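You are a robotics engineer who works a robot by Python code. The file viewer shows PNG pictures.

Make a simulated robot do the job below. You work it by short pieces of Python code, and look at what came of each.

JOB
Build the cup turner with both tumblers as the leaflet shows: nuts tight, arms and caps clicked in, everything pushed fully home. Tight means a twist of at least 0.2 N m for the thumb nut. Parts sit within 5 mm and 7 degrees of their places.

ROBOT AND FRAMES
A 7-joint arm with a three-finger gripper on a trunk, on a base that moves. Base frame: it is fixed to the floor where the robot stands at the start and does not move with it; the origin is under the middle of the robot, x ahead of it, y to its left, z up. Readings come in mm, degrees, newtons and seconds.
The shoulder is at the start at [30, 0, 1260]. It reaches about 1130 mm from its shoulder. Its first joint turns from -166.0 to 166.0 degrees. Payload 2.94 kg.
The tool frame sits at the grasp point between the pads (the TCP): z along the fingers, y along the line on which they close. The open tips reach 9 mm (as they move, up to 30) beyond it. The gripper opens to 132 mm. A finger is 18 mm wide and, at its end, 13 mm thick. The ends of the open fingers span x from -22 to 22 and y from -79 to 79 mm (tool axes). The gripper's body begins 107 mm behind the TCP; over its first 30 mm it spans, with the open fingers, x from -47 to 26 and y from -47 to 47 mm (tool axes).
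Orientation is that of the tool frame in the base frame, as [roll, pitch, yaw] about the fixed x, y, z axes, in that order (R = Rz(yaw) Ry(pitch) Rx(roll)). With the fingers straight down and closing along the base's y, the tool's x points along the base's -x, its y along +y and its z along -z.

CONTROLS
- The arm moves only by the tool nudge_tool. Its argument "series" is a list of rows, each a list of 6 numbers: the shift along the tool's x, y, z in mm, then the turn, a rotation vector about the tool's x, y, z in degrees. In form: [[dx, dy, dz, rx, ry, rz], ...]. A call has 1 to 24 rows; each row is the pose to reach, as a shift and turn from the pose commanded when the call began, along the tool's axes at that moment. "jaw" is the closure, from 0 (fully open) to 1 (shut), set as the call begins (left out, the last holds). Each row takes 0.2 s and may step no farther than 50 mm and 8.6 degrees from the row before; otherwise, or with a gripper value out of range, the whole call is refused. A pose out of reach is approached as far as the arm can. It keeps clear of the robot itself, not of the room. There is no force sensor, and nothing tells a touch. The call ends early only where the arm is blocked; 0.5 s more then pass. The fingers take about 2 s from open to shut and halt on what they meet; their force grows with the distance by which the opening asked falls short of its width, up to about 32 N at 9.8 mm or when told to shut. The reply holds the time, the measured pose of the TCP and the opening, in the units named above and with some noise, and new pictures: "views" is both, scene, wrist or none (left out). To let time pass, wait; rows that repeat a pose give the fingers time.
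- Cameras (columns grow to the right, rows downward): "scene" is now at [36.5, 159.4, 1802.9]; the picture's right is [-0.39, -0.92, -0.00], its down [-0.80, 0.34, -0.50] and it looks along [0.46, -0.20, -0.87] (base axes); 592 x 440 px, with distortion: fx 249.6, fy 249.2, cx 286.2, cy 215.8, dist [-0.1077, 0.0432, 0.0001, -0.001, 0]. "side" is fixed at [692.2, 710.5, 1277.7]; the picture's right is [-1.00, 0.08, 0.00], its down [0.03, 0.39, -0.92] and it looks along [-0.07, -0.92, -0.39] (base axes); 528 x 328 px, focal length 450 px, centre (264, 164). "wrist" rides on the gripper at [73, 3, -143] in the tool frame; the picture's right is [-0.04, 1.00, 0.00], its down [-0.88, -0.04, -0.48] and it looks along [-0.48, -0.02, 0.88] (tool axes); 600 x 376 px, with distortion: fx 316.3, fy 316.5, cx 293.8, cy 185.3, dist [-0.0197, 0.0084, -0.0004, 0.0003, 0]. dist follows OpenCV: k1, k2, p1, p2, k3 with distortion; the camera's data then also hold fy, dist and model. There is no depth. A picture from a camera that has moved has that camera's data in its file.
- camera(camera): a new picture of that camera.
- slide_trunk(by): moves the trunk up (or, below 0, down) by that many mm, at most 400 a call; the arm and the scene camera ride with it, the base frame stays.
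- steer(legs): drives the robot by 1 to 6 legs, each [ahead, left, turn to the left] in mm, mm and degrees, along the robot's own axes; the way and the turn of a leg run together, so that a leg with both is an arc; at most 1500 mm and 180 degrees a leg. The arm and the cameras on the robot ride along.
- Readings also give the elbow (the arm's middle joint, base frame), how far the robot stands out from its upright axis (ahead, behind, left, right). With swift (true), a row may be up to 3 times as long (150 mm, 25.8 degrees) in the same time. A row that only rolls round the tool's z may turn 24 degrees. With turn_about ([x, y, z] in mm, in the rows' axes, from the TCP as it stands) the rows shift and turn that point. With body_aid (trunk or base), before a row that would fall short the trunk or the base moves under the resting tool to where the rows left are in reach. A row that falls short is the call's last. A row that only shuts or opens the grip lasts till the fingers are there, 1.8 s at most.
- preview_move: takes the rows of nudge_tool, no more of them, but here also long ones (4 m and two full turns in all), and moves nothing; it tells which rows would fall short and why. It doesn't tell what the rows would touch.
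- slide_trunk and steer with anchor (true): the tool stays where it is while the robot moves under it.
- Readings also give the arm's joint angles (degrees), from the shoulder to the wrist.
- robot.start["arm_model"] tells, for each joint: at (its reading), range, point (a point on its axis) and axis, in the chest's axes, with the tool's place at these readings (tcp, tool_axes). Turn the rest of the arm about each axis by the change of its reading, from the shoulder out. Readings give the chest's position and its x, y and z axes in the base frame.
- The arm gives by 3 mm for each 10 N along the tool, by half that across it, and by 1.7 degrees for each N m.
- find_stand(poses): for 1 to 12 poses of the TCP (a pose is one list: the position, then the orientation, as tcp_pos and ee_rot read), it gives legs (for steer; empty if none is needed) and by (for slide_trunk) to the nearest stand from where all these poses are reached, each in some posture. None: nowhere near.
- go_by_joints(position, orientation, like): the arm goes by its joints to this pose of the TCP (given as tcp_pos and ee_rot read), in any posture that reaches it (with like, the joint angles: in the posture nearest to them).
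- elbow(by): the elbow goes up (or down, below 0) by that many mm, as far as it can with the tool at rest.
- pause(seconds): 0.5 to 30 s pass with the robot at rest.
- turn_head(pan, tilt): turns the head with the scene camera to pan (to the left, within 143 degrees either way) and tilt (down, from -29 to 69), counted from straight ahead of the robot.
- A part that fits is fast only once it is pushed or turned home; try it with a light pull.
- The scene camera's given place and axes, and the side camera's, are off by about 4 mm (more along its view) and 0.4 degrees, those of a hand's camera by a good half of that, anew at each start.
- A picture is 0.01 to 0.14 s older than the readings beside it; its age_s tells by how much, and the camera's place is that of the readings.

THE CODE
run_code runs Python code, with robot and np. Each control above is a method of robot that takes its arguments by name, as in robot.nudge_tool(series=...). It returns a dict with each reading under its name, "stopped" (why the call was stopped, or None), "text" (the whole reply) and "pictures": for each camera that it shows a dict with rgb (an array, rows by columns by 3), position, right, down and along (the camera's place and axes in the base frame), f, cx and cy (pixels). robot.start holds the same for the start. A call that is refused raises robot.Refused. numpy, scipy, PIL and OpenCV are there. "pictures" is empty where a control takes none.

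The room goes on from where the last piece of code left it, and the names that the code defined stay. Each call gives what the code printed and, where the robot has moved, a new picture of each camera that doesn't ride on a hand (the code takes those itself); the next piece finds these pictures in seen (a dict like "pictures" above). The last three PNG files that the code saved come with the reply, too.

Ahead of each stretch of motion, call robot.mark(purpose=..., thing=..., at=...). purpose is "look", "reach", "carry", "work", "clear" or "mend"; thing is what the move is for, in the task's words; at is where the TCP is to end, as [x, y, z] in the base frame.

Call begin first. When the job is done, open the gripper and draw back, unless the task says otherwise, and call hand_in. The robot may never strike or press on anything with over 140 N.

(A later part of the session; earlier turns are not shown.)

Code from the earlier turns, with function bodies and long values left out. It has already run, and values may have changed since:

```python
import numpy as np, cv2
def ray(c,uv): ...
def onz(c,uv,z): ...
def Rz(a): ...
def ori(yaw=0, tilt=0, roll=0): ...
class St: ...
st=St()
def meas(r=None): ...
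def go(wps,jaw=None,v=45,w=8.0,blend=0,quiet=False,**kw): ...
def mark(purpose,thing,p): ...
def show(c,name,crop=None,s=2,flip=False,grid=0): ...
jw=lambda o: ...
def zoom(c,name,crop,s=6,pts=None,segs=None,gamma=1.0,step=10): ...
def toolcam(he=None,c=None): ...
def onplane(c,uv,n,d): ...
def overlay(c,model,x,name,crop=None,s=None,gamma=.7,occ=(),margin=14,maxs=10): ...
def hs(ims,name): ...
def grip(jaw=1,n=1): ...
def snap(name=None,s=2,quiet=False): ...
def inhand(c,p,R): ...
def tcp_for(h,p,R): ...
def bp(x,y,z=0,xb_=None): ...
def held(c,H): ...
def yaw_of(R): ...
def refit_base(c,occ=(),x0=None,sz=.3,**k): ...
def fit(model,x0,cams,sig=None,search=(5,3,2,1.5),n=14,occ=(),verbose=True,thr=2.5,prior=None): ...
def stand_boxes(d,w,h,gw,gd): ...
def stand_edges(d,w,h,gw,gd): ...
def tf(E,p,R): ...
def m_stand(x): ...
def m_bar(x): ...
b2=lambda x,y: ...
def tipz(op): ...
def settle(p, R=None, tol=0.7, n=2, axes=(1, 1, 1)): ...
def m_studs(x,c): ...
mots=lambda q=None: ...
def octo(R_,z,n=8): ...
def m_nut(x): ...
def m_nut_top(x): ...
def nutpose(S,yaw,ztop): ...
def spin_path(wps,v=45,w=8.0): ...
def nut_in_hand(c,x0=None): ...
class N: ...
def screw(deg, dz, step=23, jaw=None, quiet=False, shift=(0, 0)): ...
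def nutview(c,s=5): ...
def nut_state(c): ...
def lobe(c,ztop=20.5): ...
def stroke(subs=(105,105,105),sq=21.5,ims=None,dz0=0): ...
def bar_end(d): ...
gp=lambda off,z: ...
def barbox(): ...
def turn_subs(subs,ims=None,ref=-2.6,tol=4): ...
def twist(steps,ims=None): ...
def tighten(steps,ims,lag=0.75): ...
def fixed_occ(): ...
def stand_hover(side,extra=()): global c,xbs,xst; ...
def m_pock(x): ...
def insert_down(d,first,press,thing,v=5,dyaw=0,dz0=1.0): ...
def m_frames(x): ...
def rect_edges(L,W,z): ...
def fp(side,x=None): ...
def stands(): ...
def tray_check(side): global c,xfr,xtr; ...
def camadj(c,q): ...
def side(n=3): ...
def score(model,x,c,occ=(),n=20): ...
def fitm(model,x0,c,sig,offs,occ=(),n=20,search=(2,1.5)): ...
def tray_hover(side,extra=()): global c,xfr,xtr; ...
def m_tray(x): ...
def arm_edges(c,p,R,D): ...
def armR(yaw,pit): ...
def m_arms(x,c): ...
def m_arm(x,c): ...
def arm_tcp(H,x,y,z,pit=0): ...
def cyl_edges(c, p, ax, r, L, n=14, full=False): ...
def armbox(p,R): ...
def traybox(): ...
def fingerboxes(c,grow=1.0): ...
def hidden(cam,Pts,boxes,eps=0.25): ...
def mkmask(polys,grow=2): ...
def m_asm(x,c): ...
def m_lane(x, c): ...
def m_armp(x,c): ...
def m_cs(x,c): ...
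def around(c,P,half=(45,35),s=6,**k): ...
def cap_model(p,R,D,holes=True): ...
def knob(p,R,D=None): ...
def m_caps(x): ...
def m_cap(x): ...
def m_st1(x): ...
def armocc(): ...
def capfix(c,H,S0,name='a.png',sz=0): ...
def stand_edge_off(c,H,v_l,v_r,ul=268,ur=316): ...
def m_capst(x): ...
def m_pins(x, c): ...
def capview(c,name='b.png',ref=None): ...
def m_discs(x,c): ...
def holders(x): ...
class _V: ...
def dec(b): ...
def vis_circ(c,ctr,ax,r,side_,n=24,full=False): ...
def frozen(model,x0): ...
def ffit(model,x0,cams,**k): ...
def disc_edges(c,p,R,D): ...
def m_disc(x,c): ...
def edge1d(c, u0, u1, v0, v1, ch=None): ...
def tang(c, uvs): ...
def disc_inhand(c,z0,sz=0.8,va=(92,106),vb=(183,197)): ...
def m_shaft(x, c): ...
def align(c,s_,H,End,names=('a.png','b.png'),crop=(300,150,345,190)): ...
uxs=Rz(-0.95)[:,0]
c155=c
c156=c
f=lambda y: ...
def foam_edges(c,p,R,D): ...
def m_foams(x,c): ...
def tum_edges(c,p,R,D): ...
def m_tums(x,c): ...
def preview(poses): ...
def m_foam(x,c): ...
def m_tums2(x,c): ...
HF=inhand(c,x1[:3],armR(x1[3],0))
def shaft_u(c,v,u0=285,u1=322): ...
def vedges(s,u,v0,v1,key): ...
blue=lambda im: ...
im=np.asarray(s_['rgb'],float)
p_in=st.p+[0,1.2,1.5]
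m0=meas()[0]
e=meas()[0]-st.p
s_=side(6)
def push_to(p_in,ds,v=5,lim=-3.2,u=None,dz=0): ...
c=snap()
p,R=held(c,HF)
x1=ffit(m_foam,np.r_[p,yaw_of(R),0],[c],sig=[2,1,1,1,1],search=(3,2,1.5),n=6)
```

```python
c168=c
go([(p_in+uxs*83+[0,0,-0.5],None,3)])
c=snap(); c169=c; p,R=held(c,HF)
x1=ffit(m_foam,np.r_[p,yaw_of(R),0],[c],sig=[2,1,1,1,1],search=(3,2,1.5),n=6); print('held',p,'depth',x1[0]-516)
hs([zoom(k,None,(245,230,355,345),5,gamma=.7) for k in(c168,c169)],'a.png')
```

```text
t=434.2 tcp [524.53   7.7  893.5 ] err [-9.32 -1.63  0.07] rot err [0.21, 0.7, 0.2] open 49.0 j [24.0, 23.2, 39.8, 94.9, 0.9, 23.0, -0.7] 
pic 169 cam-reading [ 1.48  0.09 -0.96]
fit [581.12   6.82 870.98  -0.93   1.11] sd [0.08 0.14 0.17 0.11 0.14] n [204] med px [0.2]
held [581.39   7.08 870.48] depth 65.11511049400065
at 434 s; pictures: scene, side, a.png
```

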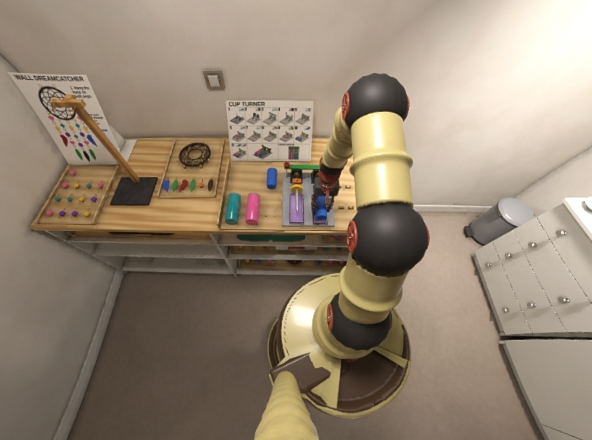

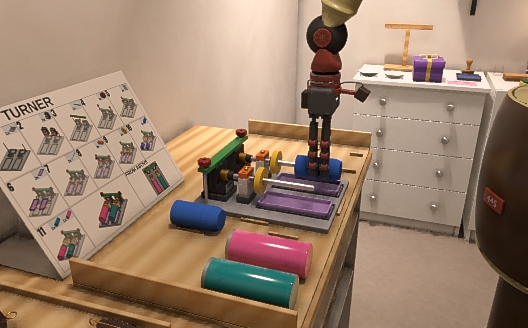

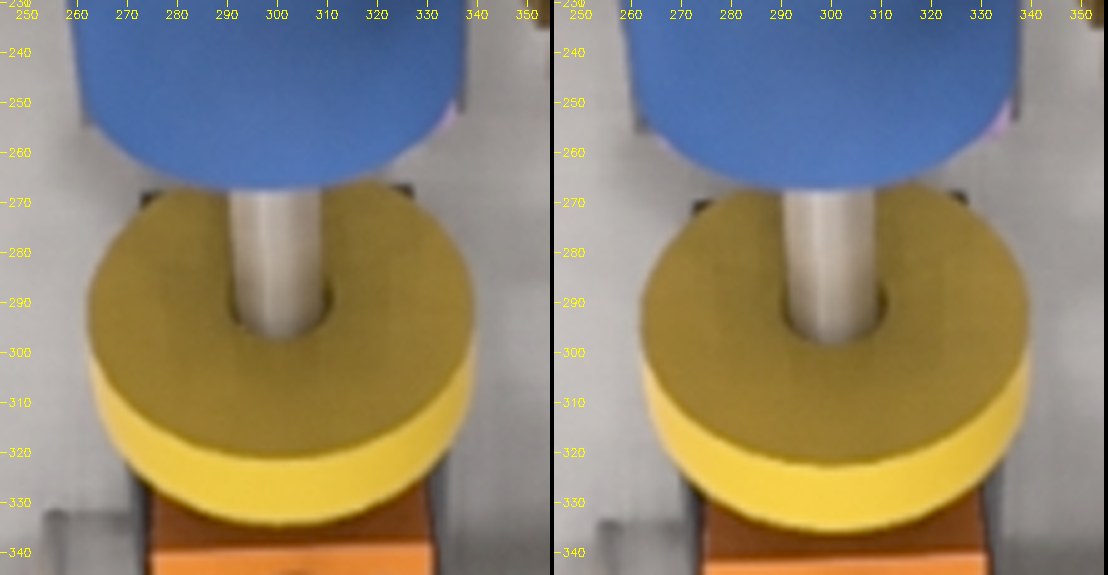

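```python
m1=meas()[0]
go([(np.array([m1[0]+0.5,st.p[1],st.p[2]]),None,5)])
# seam on the foam, in the hand
t=toolcam(c=c169); im=np.asarray(c169['rgb'],float).sum(2)[150:178,288:300].mean(1); d2=im[:-2]+im[2:]-2*im[1:-1]; v=151+np.argmax(d2); print('seam v',v)
o,dv=ray(t,(294,v)); q=o+dv*((HF[0][2]-24.95-o[2])/dv[2]); print('seam from face',q[0]-HF[0][0])
# the free end of the arm, seen from above in picture 155/156 (tip) against the big collar
for k in(c155,c156):
    im=np.asarray(k['rgb'],float)[134:146,470:500].mean(0); m=((im[:,0]+im[:,2])/2-im[:,1])/(im.sum(1)/3+10); u=470+np.argmax(np.diff(m))+.5
    print(u,onz(k,(u,140),871),onz(k,(192.0 if k is c156 else 188.0,150),876.3))
# side view: foam face and disc
s_=side(8); zoom(s_,'b.png',(260,140,360,205),10,gamma=.8,step=5)
```

```text
t=434.9 tcp [524.32   7.94 893.6 ] err [-0.71 -1.4   0.17] rot err [0.2, -0.0, 0.3] open 49.0 j [24.0, 22.5, 40.1, 95.6, 0.9, 22.0, -0.8] 
seam v 164
seam from face 66.08415074491663
483.5 [513.64   9.88 871.  ] [693.89   3.41 876.3 ]
487.5 [512.92   9.42 871.  ] [693.55   2.6  876.3 ]
at 435 s; pictures: scene, side, b.png
```

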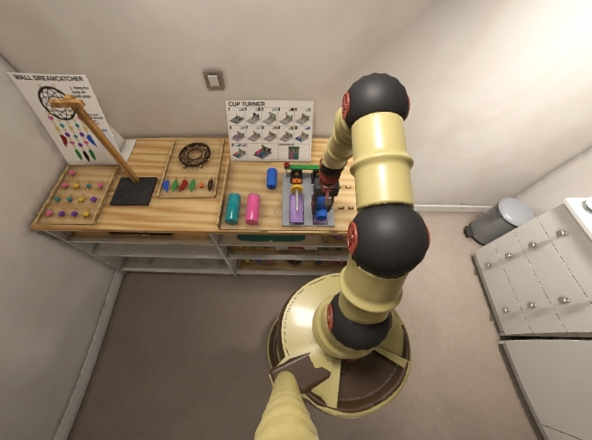

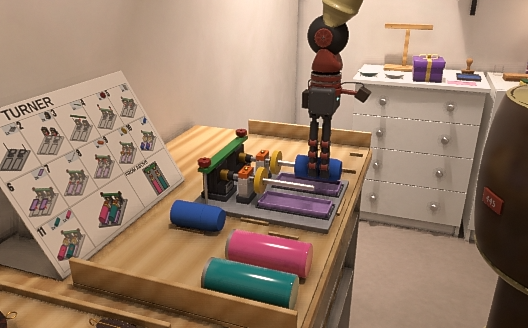

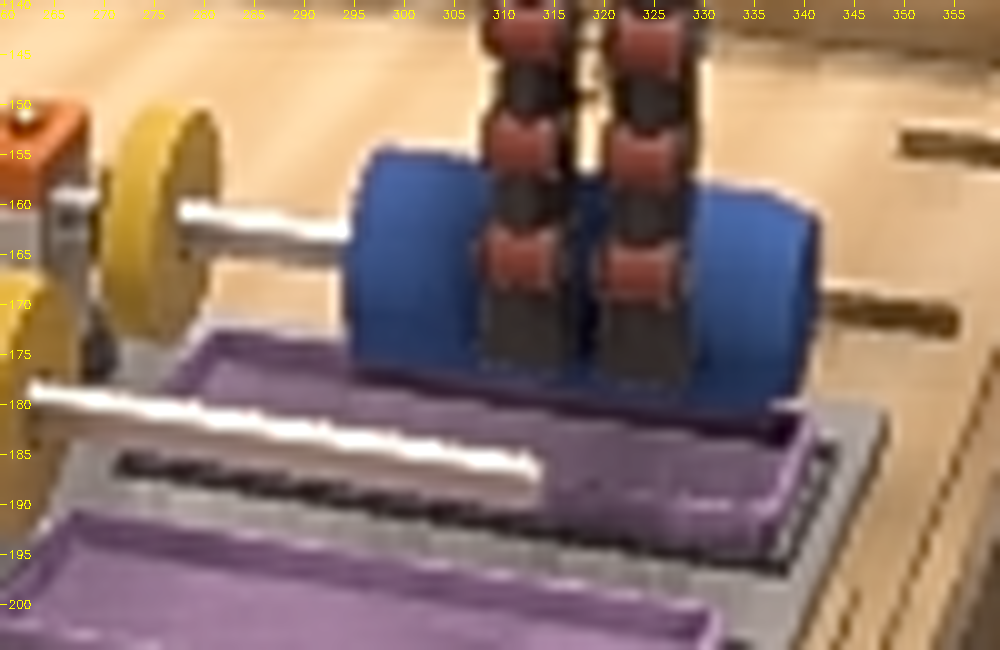

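```python
c170=snap(quiet=True); m1=meas()[0]
go([(np.array([m1[0]-3.2,st.p[1],st.p[2]]),None,3)])
c171=snap(quiet=True)
hs([zoom(k,None,(245,230,355,345),5,gamma=.7) for k in(c170,c171)],'a.png')
```

```text
t=435.7 tcp [521.63   8.63 893.1 ] err [ 0.51 -0.71 -0.33] rot err [0.19, -0.3, 0.3] open 49.0 j [24.1, 22.0, 40.5, 96.2, 1.1, 21.2, -1.0]
at 436 s; pictures: scene, side, a.png
```

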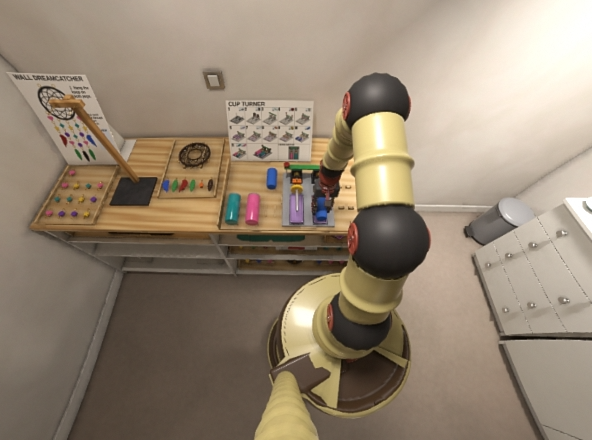

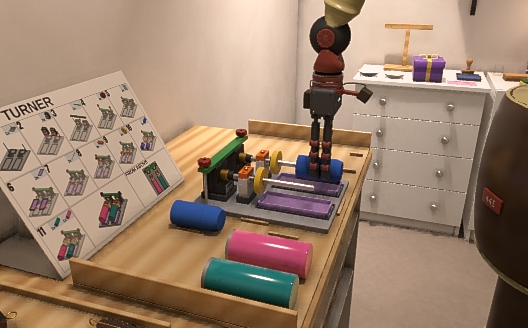

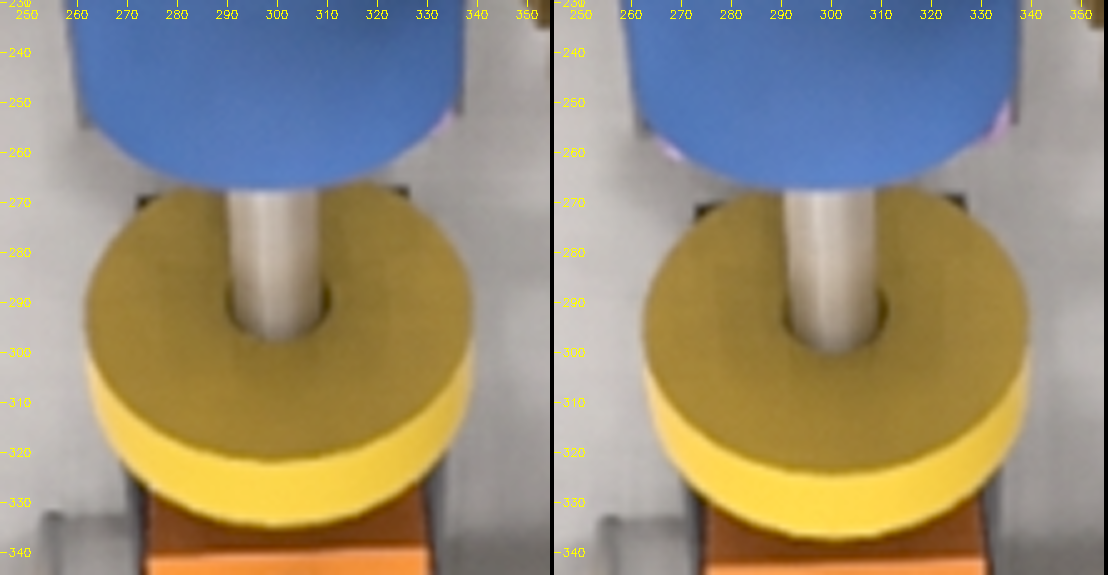

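```python
go([(np.array([m1[0]+3.3,st.p[1],st.p[2]]),None,3)])
c172=snap(quiet=True)
pm=meas()[0]
mark('clear','foam',[pm[0],pm[1],935])
go([(np.array([pm[0]+0.8,st.p[1]-0.5,st.p[2]]),None)],jaw=jw(58),quiet=True); grip(jw(58))
c173=snap(quiet=True)
go([(np.array([pm[0]+0.8,st.p[1],932]),None,15)],quiet=True)
gf=np.array([712.0,229.6,852.3])
mark('reach','foam',gf)
go([(np.array([560,90,940]),None,45),(np.array([680,222,935]),ori(-0.9),45),(gf+[0,0,42],ori(-0.9),20)])
c=snap('a.png')
x1=ffit(m_foam,[774,228.6,832,-0.8,0],[c],sig=[3,3,1,1.5,0],search=(5,3,2,1.5),n=6)
print(inhand(c,x1[:3]+Rz(x1[3])@[-61,0,0],np.eye(3))[0])
hs([zoom(k,None,(245,230,355,345),4,gamma=.7) for k in(c170,c172,c173)],'b.png')
```

```text
t=436.4 tcp [524.73   7.24 893.9 ] err [-2.89 -2.09  0.47] rot err [0.31, 0.39, 0.3] open 49.0 j [24.1, 22.6, 40.1, 95.5, 1.1, 22.2, -1.0] 
t=437.5 tcp [526.54   7.59 893.4 ] err [ 1.01 -1.25 -0.03] rot err [0.4, -0.11, 0.3] open 57.9 j [24.1, 22.3, 40.2, 95.7, 1.2, 21.7, -1.1] 
t=441.3 tcp [712.17 229.08 895.9 ] err [ 0.17 -0.52  1.6 ] rot err [0.3, 0.2, 0.1] open 57.9 j [5.9, 48.1, 24.8, 62.6, 0.6, 44.1, 17.8] 
pic 174 cam-reading [ 0.68  0.77 -0.68]
fit [773.9  227.8  831.83  -0.87   0.  ] sd [0.09 0.13 0.23 0.12] n [239] med px [0.1]
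[-0.96 -0.67 64.06]
at 441 s; pictures: scene, side, a.png, b.png
```

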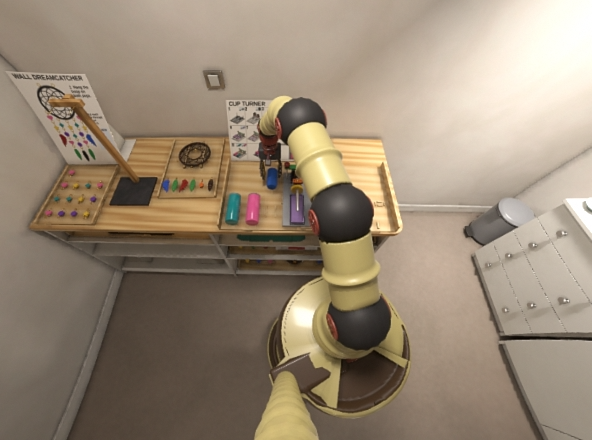

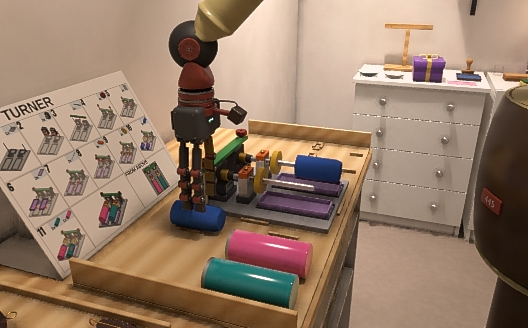

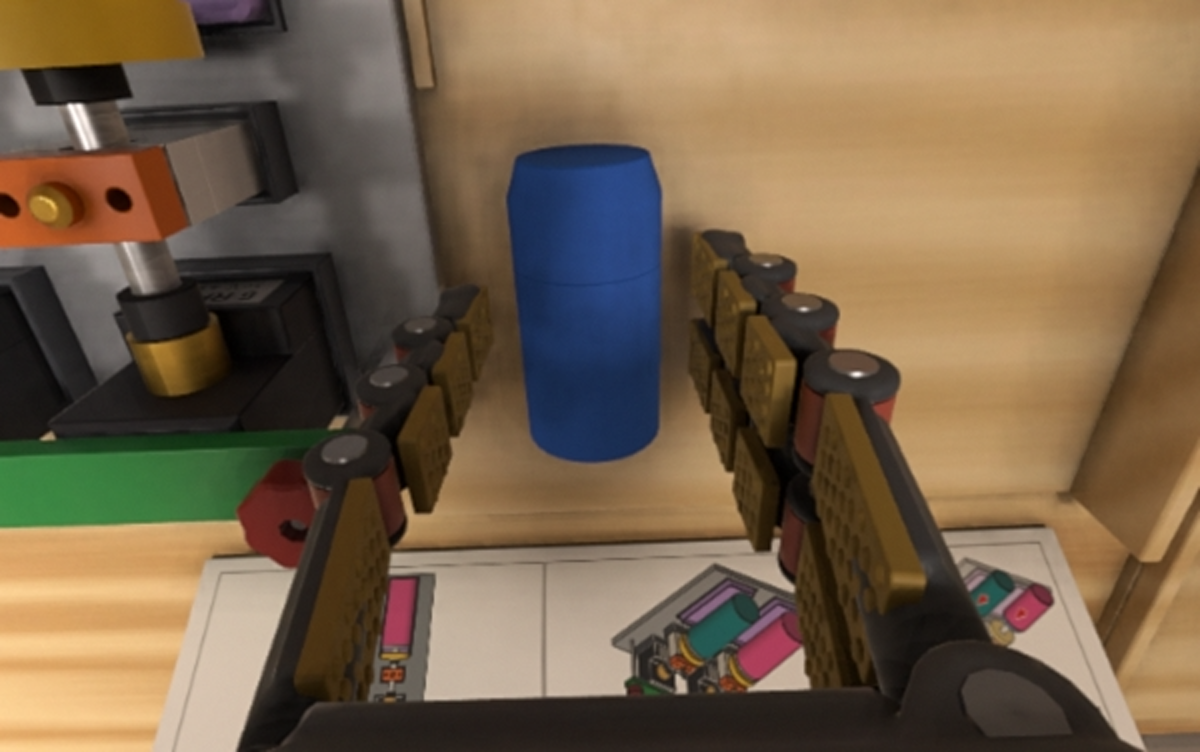

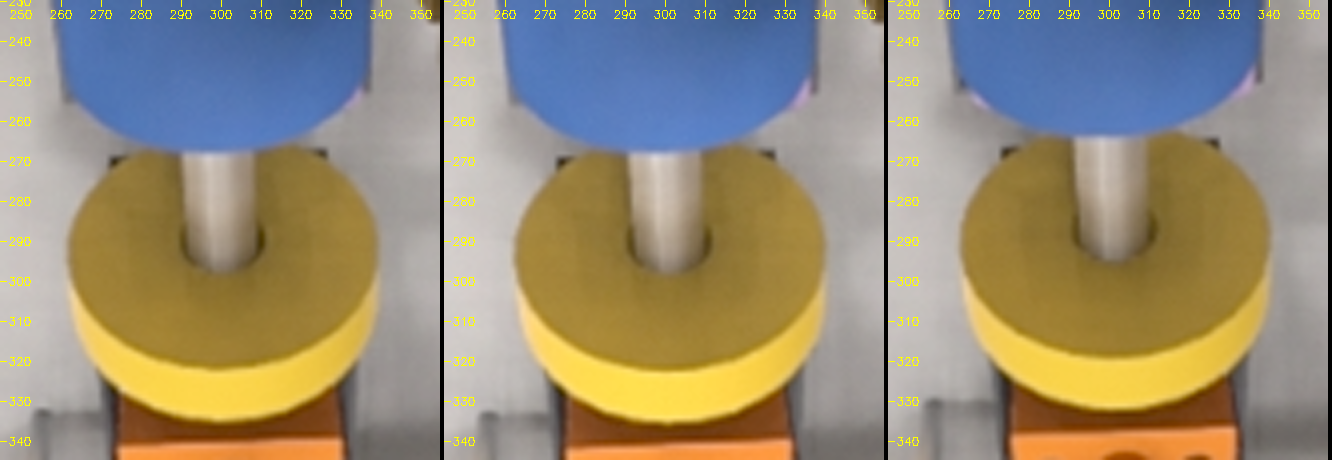

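```python
pt=np.array([713.0,229.0,852.0])
go([(pt+[0,0,10],ori(-1.0),14),(pt,None,6)])
grip(1)
c=snap()
x1=ffit(m_foam,x1,[c],sig=[3,3,2,1.5,1],search=(5,3,2,1.5),n=6)
HF2=inhand(c,x1[:3],armR(x1[3],0)); print(HF2[0],yaw_of(HF2[1]))
assert 47<c['open']<51
EndL=np.array([516.3,112.3,872.0])
pt,Rt=tcp_for(HF2,EndL+[-8,1.0,0.5],Rz(-1.05)); print(pt)
mark('carry','foam',pt)
p0=st.p.copy()
go([(p0+[0,0,18],None,10),(p0+[-25,0,46],Rt,30),(np.array([480,226,900]),Rt,45),(np.array([441,185,897]),Rt,40),(pt+[-5,8,0.5],Rt,30),(pt,Rt,8)])
c=snap('a.png')
s_=side(10); zoom(s_,'b.png',(290,160,375,220),12,gamma=.8,step=5)
p,R=held(c,HF2)
x1=ffit(m_foam,np.r_[p,yaw_of(R),0],[c],sig=[1,1,1,1,1],search=(3,2,1.5),n=6); print('held',p)
for v in(278,290,300,310):
    u,w=shaft_u(c,v); print(v,round(u,2),round(w,1),onz(c,(u,v),872.0))
```

```text
t=443.4 tcp [712.35 228.4  855.2 ] err [-0.65 -0.6   3.2 ] rot err [0.3, 0.1, 0.2] open 57.9 j [6.0, 51.8, 25.4, 60.7, 0.6, 41.7, 17.7] 
t=444.6 tcp [712.67 228.42 855.6 ] err [-0.33 -0.58  3.6 ] rot err [0.2, -0.2, 0.2] open 48.8 j [5.9, 51.6, 25.5, 60.9, 0.3, 41.4, 18.1] 
pic 175 cam-reading [-0.8   0.25 -0.47]
fit [775.03 227.62 832.38  -0.86  -0.33] sd [0.08 0.12 0.16 0.11 0.16] n [212] med px [0.1]
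[-62.28  -0.02  23.44] -179.93984797792007
[445.95 114.31 895.72]
t=448.2 tcp [444.69 114.21 896.5 ] err [-1.26 -0.1   0.78] rot err [0.0, 0.1, 0.29] open 48.8 j [9.9, 15.0, 44.6, 104.5, 0.8, 15.4, 13.5] 
pic 176 cam-reading [ 1.9  -1.36 -0.42]
fit [506.97 113.56 873.34  -0.74  -0.31] sd [0.08 0.12 0.16 0.1  0.13] n [208] med px [0.09]
held [507.01 113.51 873.17]
278 300.05 16.2 [537.64 113.05 872.  ]
290 300.64 16.3 [549.57 112.93 872.  ]
300 301.16 16.1 [560.   112.85 872.  ]
310 301.56 15.9 [570.9  112.67 872.  ]
at 448 s; pictures: scene, side, a.png, b.png
```

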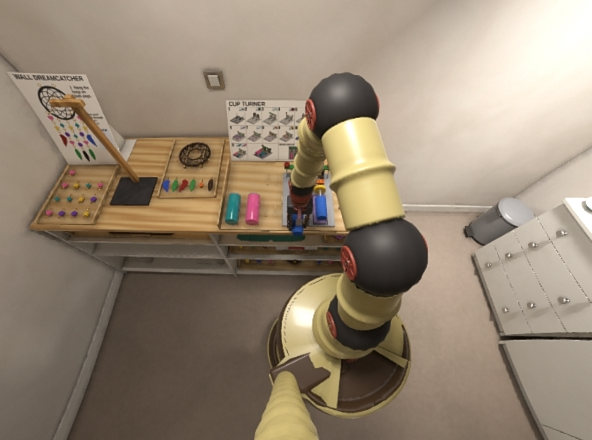

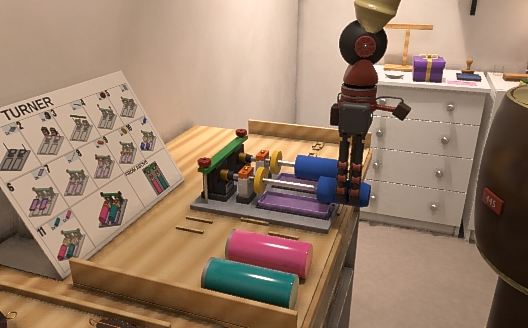

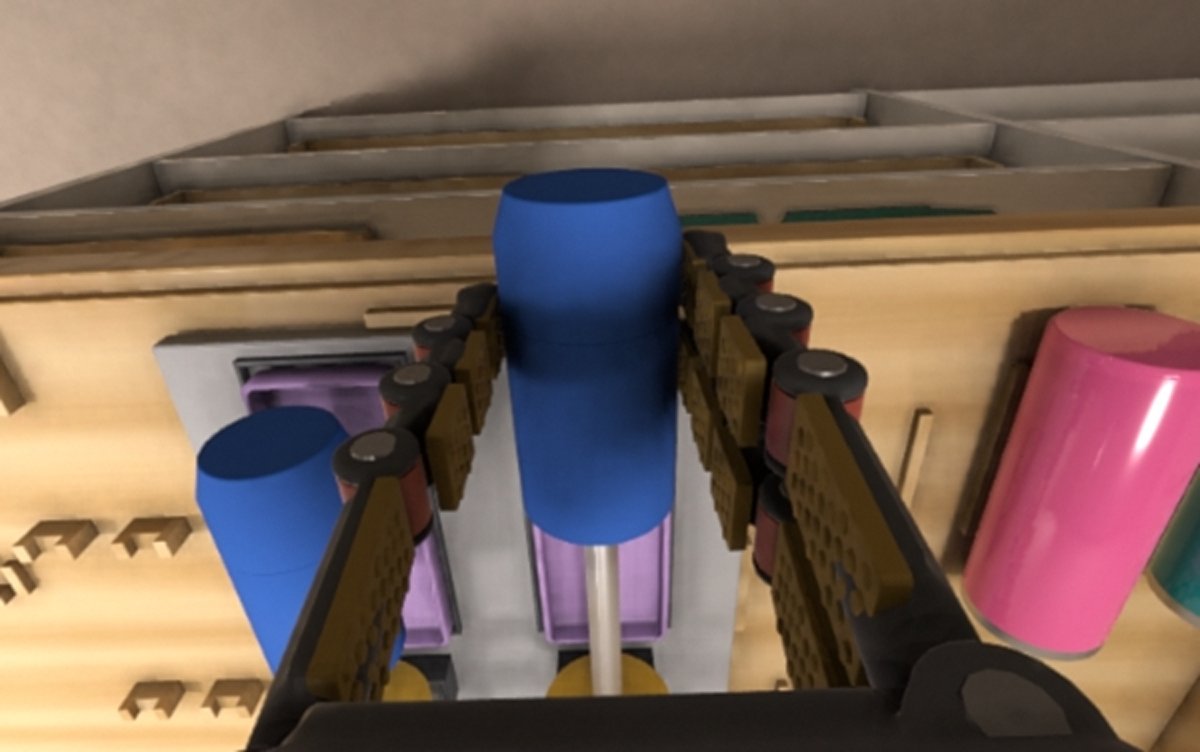

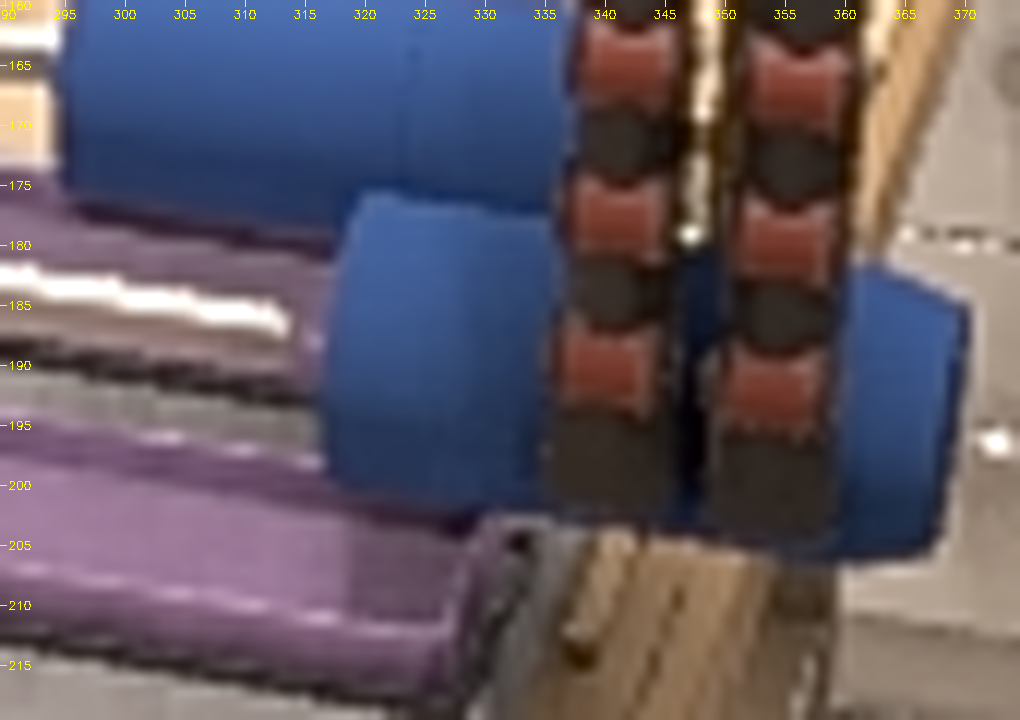

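```python
p_in=st.p+[0,-0.2,-1.0]; m0=meas()[0]
mark('work','foam',m0+uxs*75.5)
go([(p_in+uxs*4,None,4),(p_in+uxs*20,None,4)])
e=meas()[0]-st.p
if e[0]>-3.2: go([(p_in+uxs*64+[0,0,-0.4],None,11),(p_in+uxs*72+[0,0,-0.5],None,4)])
c=snap('a.png'); c177=c; p,R=held(c,HF2)
x1=ffit(m_foam,np.r_[p,yaw_of(R),0],[c],sig=[2,1,1,1,1],search=(3,2,1.5),n=6); print('held',p)
```

```text
t=449.9 tcp [465.13 112.01 895.2 ] err [-0.82 -1.77  0.48] rot err [0.01, 0.6, 0.49] open 48.8 j [10.8, 17.1, 43.6, 101.8, 1.2, 17.5, 11.9] 
t=451.7 tcp [516.18 111.03 895.3 ] err [-1.76 -1.89  1.08] rot err [0.01, 0.5, 0.19] open 48.8 j [12.1, 21.7, 41.0, 95.3, 1.0, 22.0, 11.1] 
pic 177 cam-reading [-1.16  0.68 -0.11]
fit [578.17 110.33 871.93  -0.82   0.17] sd [0.09 0.13 0.18 0.11 0.14] n [205] med px [0.16]
held [578.33 110.23 871.53]
at 452 s; pictures: scene, side, a.png
```

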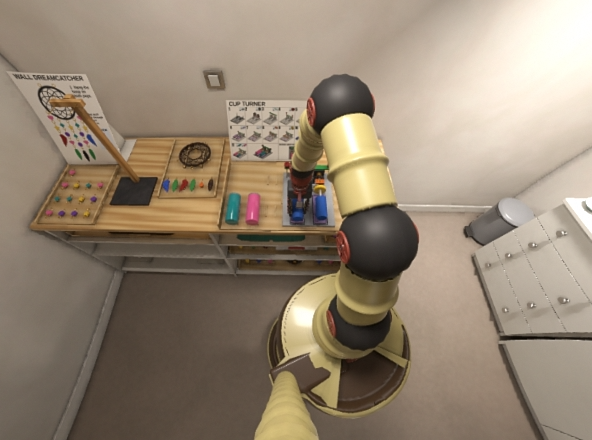

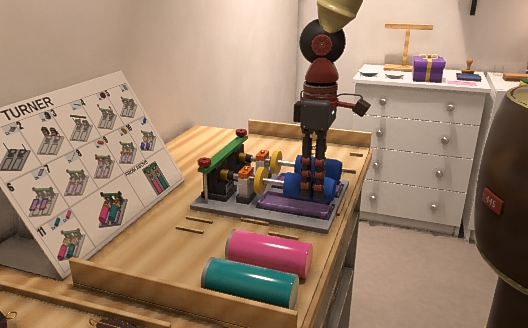

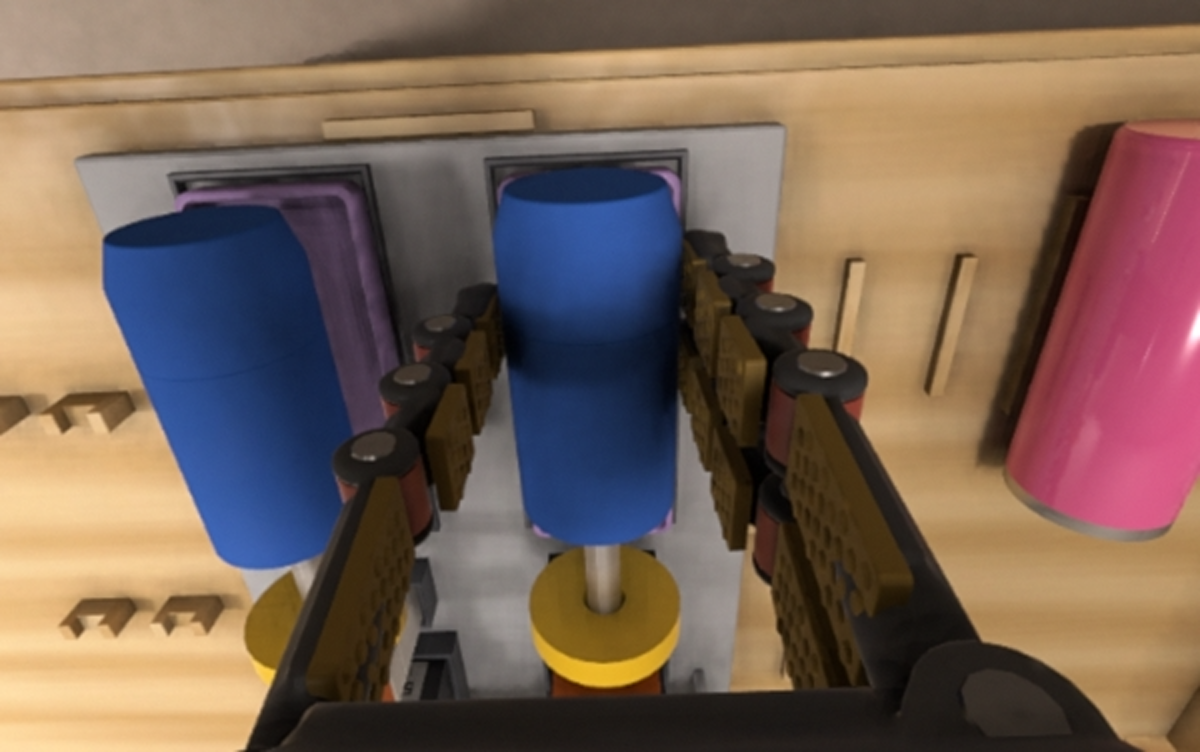

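```python
go([(p_in+uxs*79.0+[0,0,-0.5],None,2.5)])
c=snap('a.png'); c178=c; p,R=held(c,HF2)
x1=ffit(m_foam,np.r_[p,yaw_of(R),0],[c],sig=[2,1,1,1,1],search=(3,2,1.5),n=6); print('held',p)
xr=ffit(m_foam,[581.3,7.2,869.5,-0.9,0],[c],sig=[3,3,2,1,1],search=(5,3,2,1.5),n=6)
print('left-right along the axis',(x1[:3]-xr[:3])@uxs)
```

```text
t=452.5 tcp [521.18 111.55 895.1 ] err [-3.75 -1.25  0.88] rot err [0.01, 0.5, 0.19] open 48.8 j [12.3, 22.4, 40.6, 94.4, 1.1, 22.7, 10.8] 
pic 178 cam-reading [ 0.56 -1.12 -0.83]
fit [582.11 110.94 872.37  -0.86   1.34] sd [0.12 0.13 0.18 0.11 0.15] n [174] med px [0.21]
held [583.33 110.75 871.33]
fit [581.68   6.65 869.8   -0.9   -0.04] sd [0.1  0.39 0.48 0.16 0.15] n [151] med px [0.12]
left-right along the axis -1.297784892394752
at 453 s; pictures: scene, side, a.png
```

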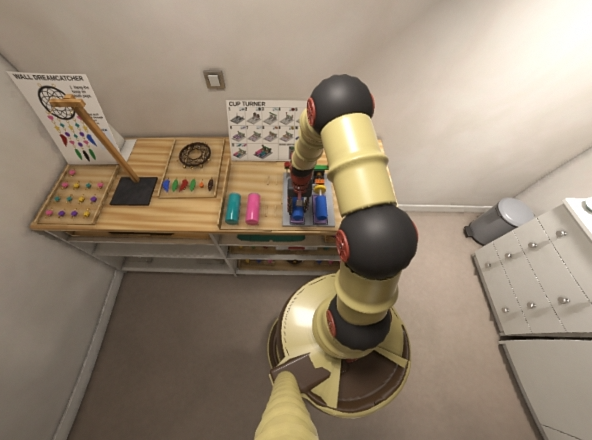

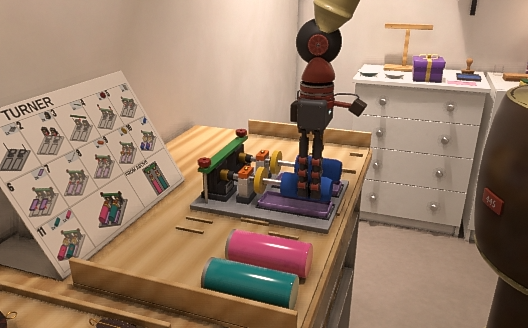

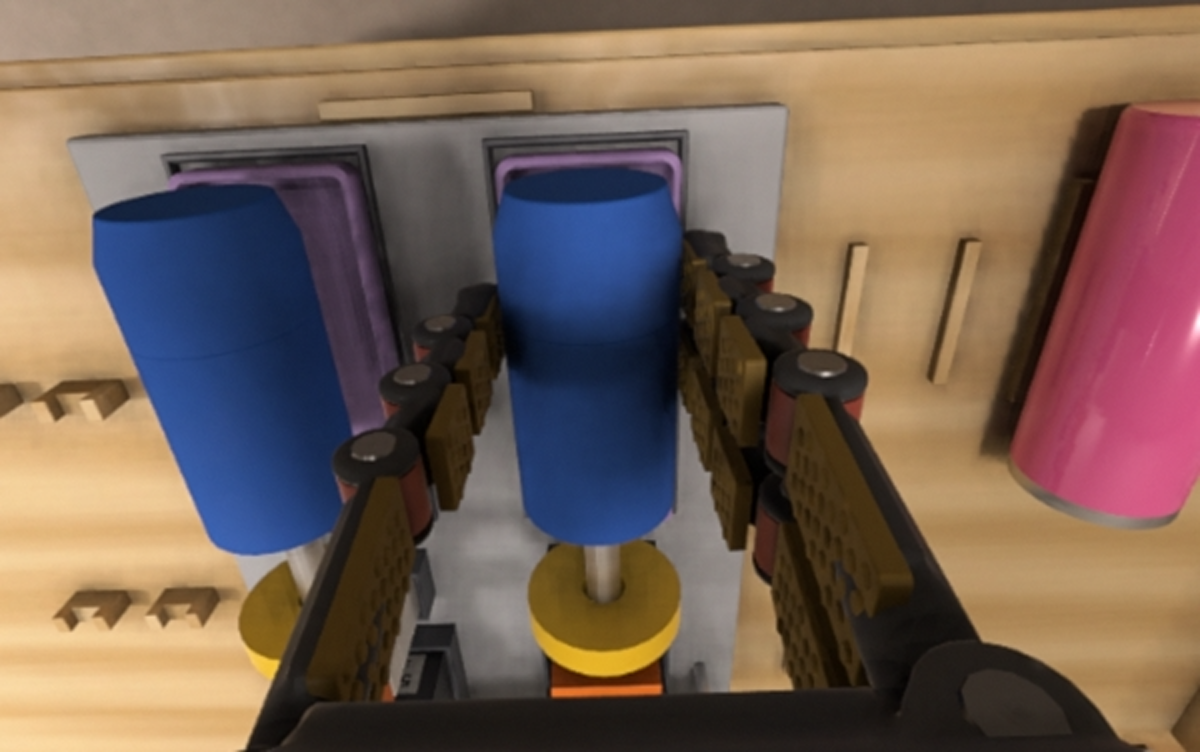

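```python
go([(p_in+uxs*80.8+[0,0,-0.5],None,2.5)])
c179=snap(quiet=True)
pm=meas()[0]
mark('clear','foam',[pm[0],pm[1],935])
go([(np.array([pm[0]+1.2,st.p[1]-0.3,st.p[2]]),None)],jaw=jw(60),quiet=True); grip(jw(60))
go([(np.array([pm[0]+1.2,st.p[1],932]),None,15)],quiet=True)
gt=np.array([545.0,310.2,855.0])
mark('reach','pink tumbler',gt)
go([(np.array([530,200,938]),None,45),(gt+[0,-10,68],ori(-1.1),45),(gt+[0,0,46],ori(-1.1),20)],jaw=jw(67))
c=snap('a.png')
TD_=np.array([28.7,140.0,28.7])
def m_tum(x,c): return tum_edges(c,x[:3],armR(x[3],x[4]),TD_),[]
x1=ffit(m_tum,[619.5,308.7,835,-1.1,0],[c],sig=[3,3,1.5,1.5,0],search=(5,3,2,1.5),n=6)
print(inhand(c,x1[:3]+Rz(x1[3])@[-74.5,0,0],np.eye(3))[0])
overlay(c,m_tum,x1,'b.png')
hs([zoom(k,None,(245,230,355,345),4,gamma=.7) for k in(c177,c178,c179)],'c.png')
```

```text
t=452.9 tcp [521.31 111.5  895.1 ] err [-5.42 -1.28  0.88] rot err [0.01, 0.7, 0.29] open 48.8 j [12.4, 22.6, 40.5, 94.2, 1.1, 23.0, 10.6] 
t=454.2 tcp [521.93 109.8  898.2 ] err [-0.58 -2.67  3.98] rot err [0.2, -0.1, 0.39] open 60.1 j [12.4, 22.0, 40.8, 94.8, 0.7, 21.9, 10.9] 
t=457.2 tcp [545.82 309.43 905.1 ] err [ 0.82 -0.77  4.1 ] rot err [0.1, -0.2, 0.4] open 67.1 j [-6.5, 31.8, 33.1, 83.5, 0.2, 31.0, 30.4] 
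pic 180 cam-reading [ 0.43  0.92 -1.46]
fit [620.86 307.93 834.45  -0.86   0.  ] sd [0.07 0.2  0.24 0.15] n [205] med px [0.45]
[-0.31 -0.5  70.65]
at 457 s; pictures: scene, side, a.png, b.png, c.png
```

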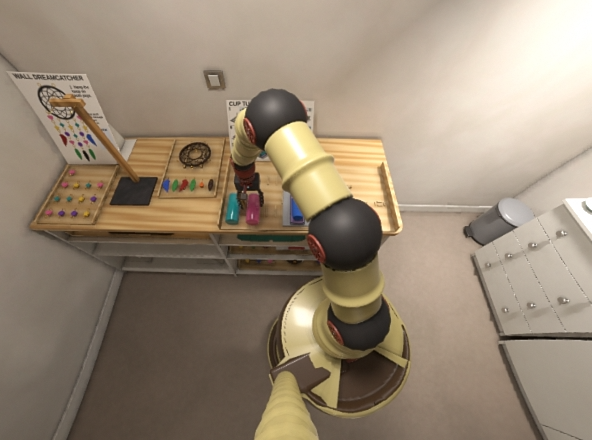

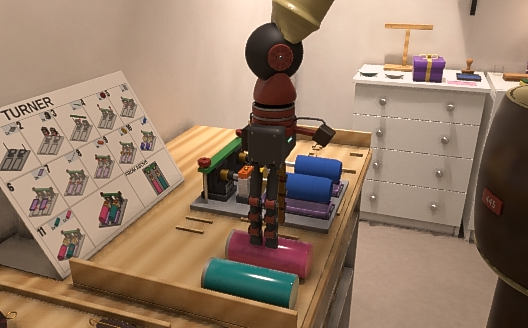

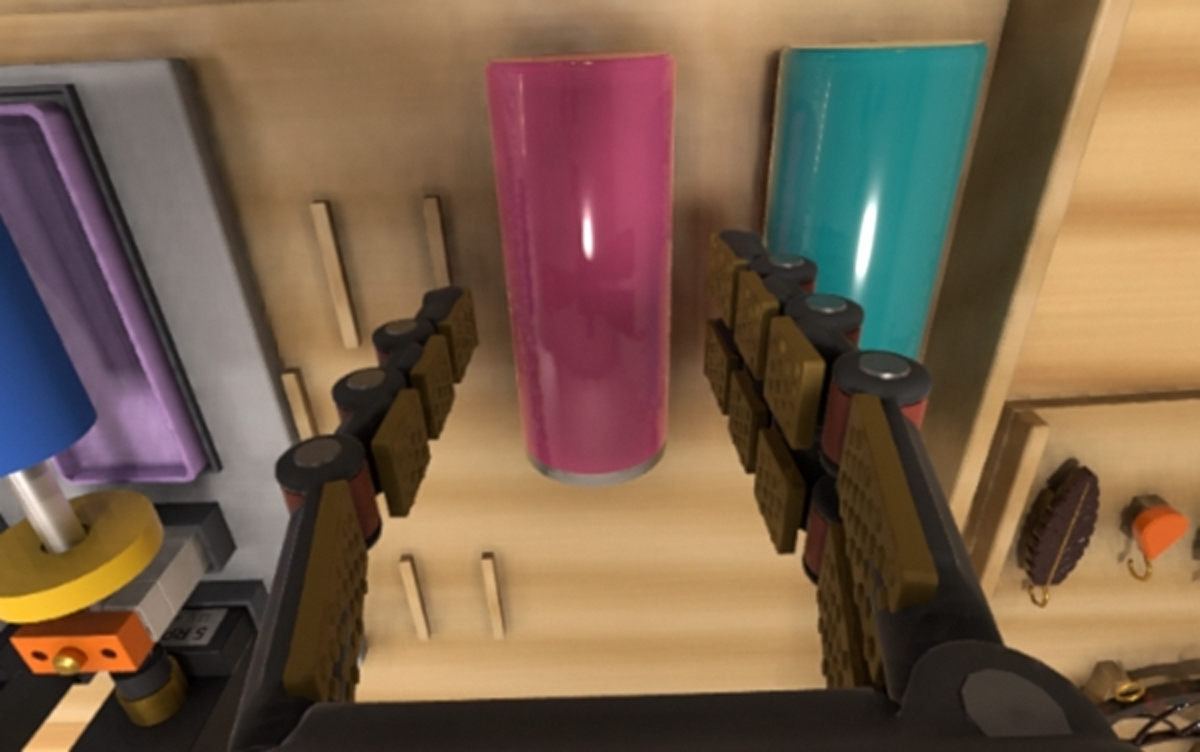

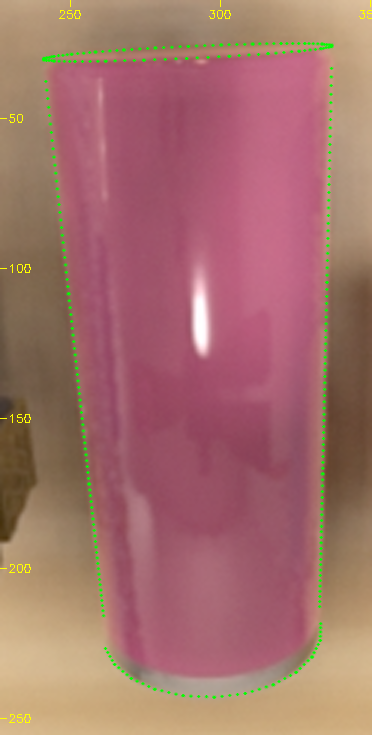

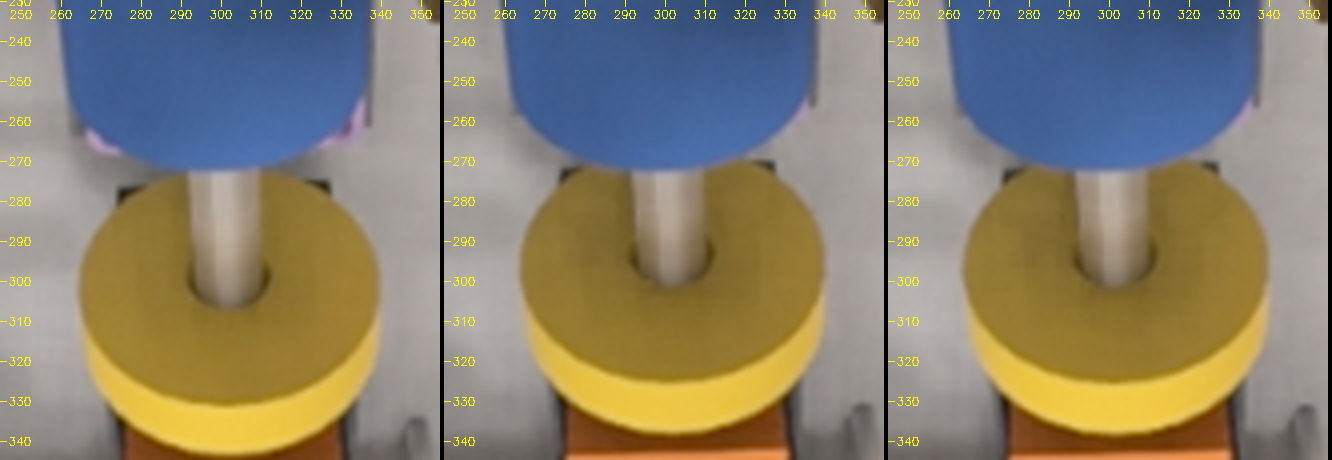

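```python
pt=np.array([545.0,309.8,852.8])
go([(pt+[0,0,10],ori(-1.2),14),(pt,None,6)])
grip(1)
c=snap('a.png')
TD_=np.array([28.3,140.0,28.3])
def m_tumr(x,c): return tum_edges(c,x[:3],armR(x[3],x[4]),[x[5],140,x[5]]),[]
x1=ffit(m_tumr,np.r_[x1[:2],835,x1[3],0,28.3],[c],sig=[3,3,1.5,1.5,.5,.4],search=(5,3,2,1.5),n=6)
HT=inhand(c,x1[:3],armR(x1[3],0)); print(HT[0],yaw_of(HT[1]))
overlay(c,m_tumr,x1,'b.png')
```

```text
t=458.7 tcp [545.53 308.33 854.4 ] err [ 0.53 -1.47  1.6 ] rot err [0.1, -0.1, 0.0] open 67.1 j [-6.5, 36.8, 34.4, 80.7, 0.1, 27.6, 30.9] 
t=459.8 tcp [545.65 308.81 854.9 ] err [ 0.65 -0.99  2.1 ] rot err [0.1, -0.0, -0.0] open 55.5 j [-6.5, 36.9, 34.4, 80.6, 0.1, 27.8, 30.8] 
pic 181 cam-reading [ 0.77 -0.47 -0.94]
fit [621.67 307.03 835.18  -1.74  -2.71  27.72] sd [0.05 0.13 0.26 0.12 0.11 0.18] n [194] med px [0.28]
[-76.04  -0.22  19.72] -179.45987708963372
at 460 s; pictures: scene, side, a.png, b.png
```

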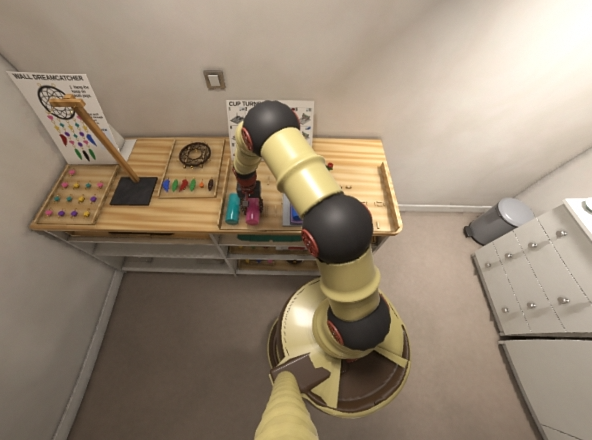

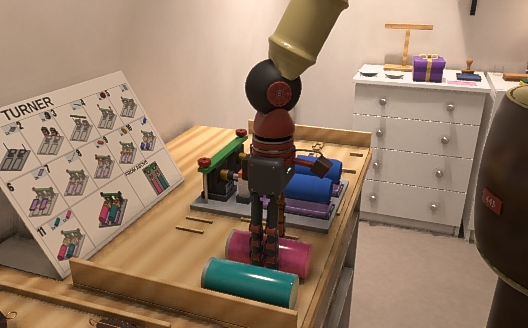

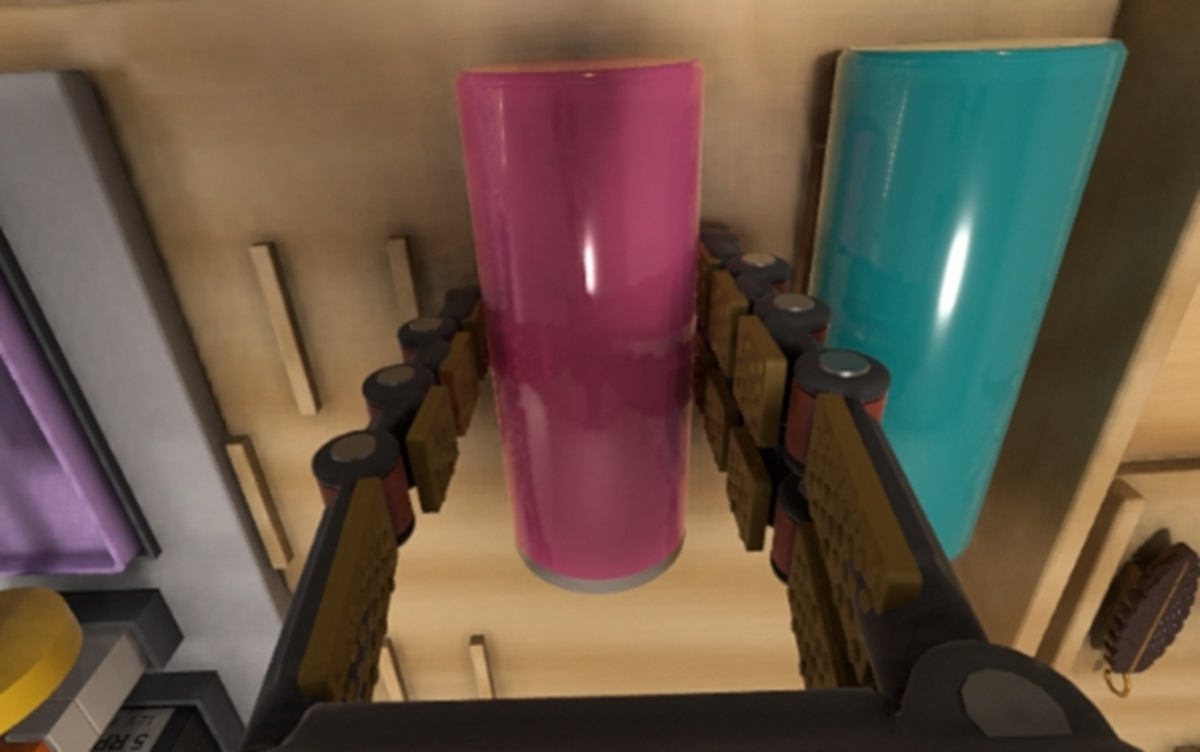

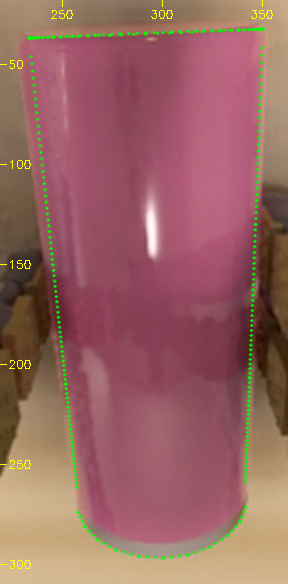

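```python
TD_=np.array([28.1,140.0,28.1])
HT=inhand(c,[621.2,307.3,835.3],Rz(-1.2)); print(HT[0],yaw_of(HT[1]))
FEndL=np.array([483.7,113.0,871.0])
pt,Rt=tcp_for(HT,FEndL+[-7,0.7,0.0],Rz(-1.1)); print(pt)
mark('carry','pink tumbler',pt)
p0=st.p.copy()
go([(p0+[0,0,16],None,10),(p0+[-22,-6,42],Rt,28),(np.array([410,235,895]),Rt,42),(np.array([394,185,893]),Rt,35),(pt+[-5,8,0.5],Rt,30),(pt,Rt,8)])
c=snap('a.png')
s_=side(10); zoom(s_,'b.png',(290,160,420,230),9,gamma=.8,step=10)
```

```text
[-75.57   0.03  19.6 ] 180.0
[401.15 115.08 890.6 ]
t=463.1 tcp [401.64 112.54 891.9 ] err [ 0.49 -2.54  1.3 ] rot err [0.1, -0.0, -0.1] open 55.5 j [8.6, 13.2, 46.0, 110.1, 1.2, 10.5, 14.7] 
pic 182 cam-reading [-0.01 -0.57 -1.86]
at 463 s; pictures: scene, side, a.png, b.png
```

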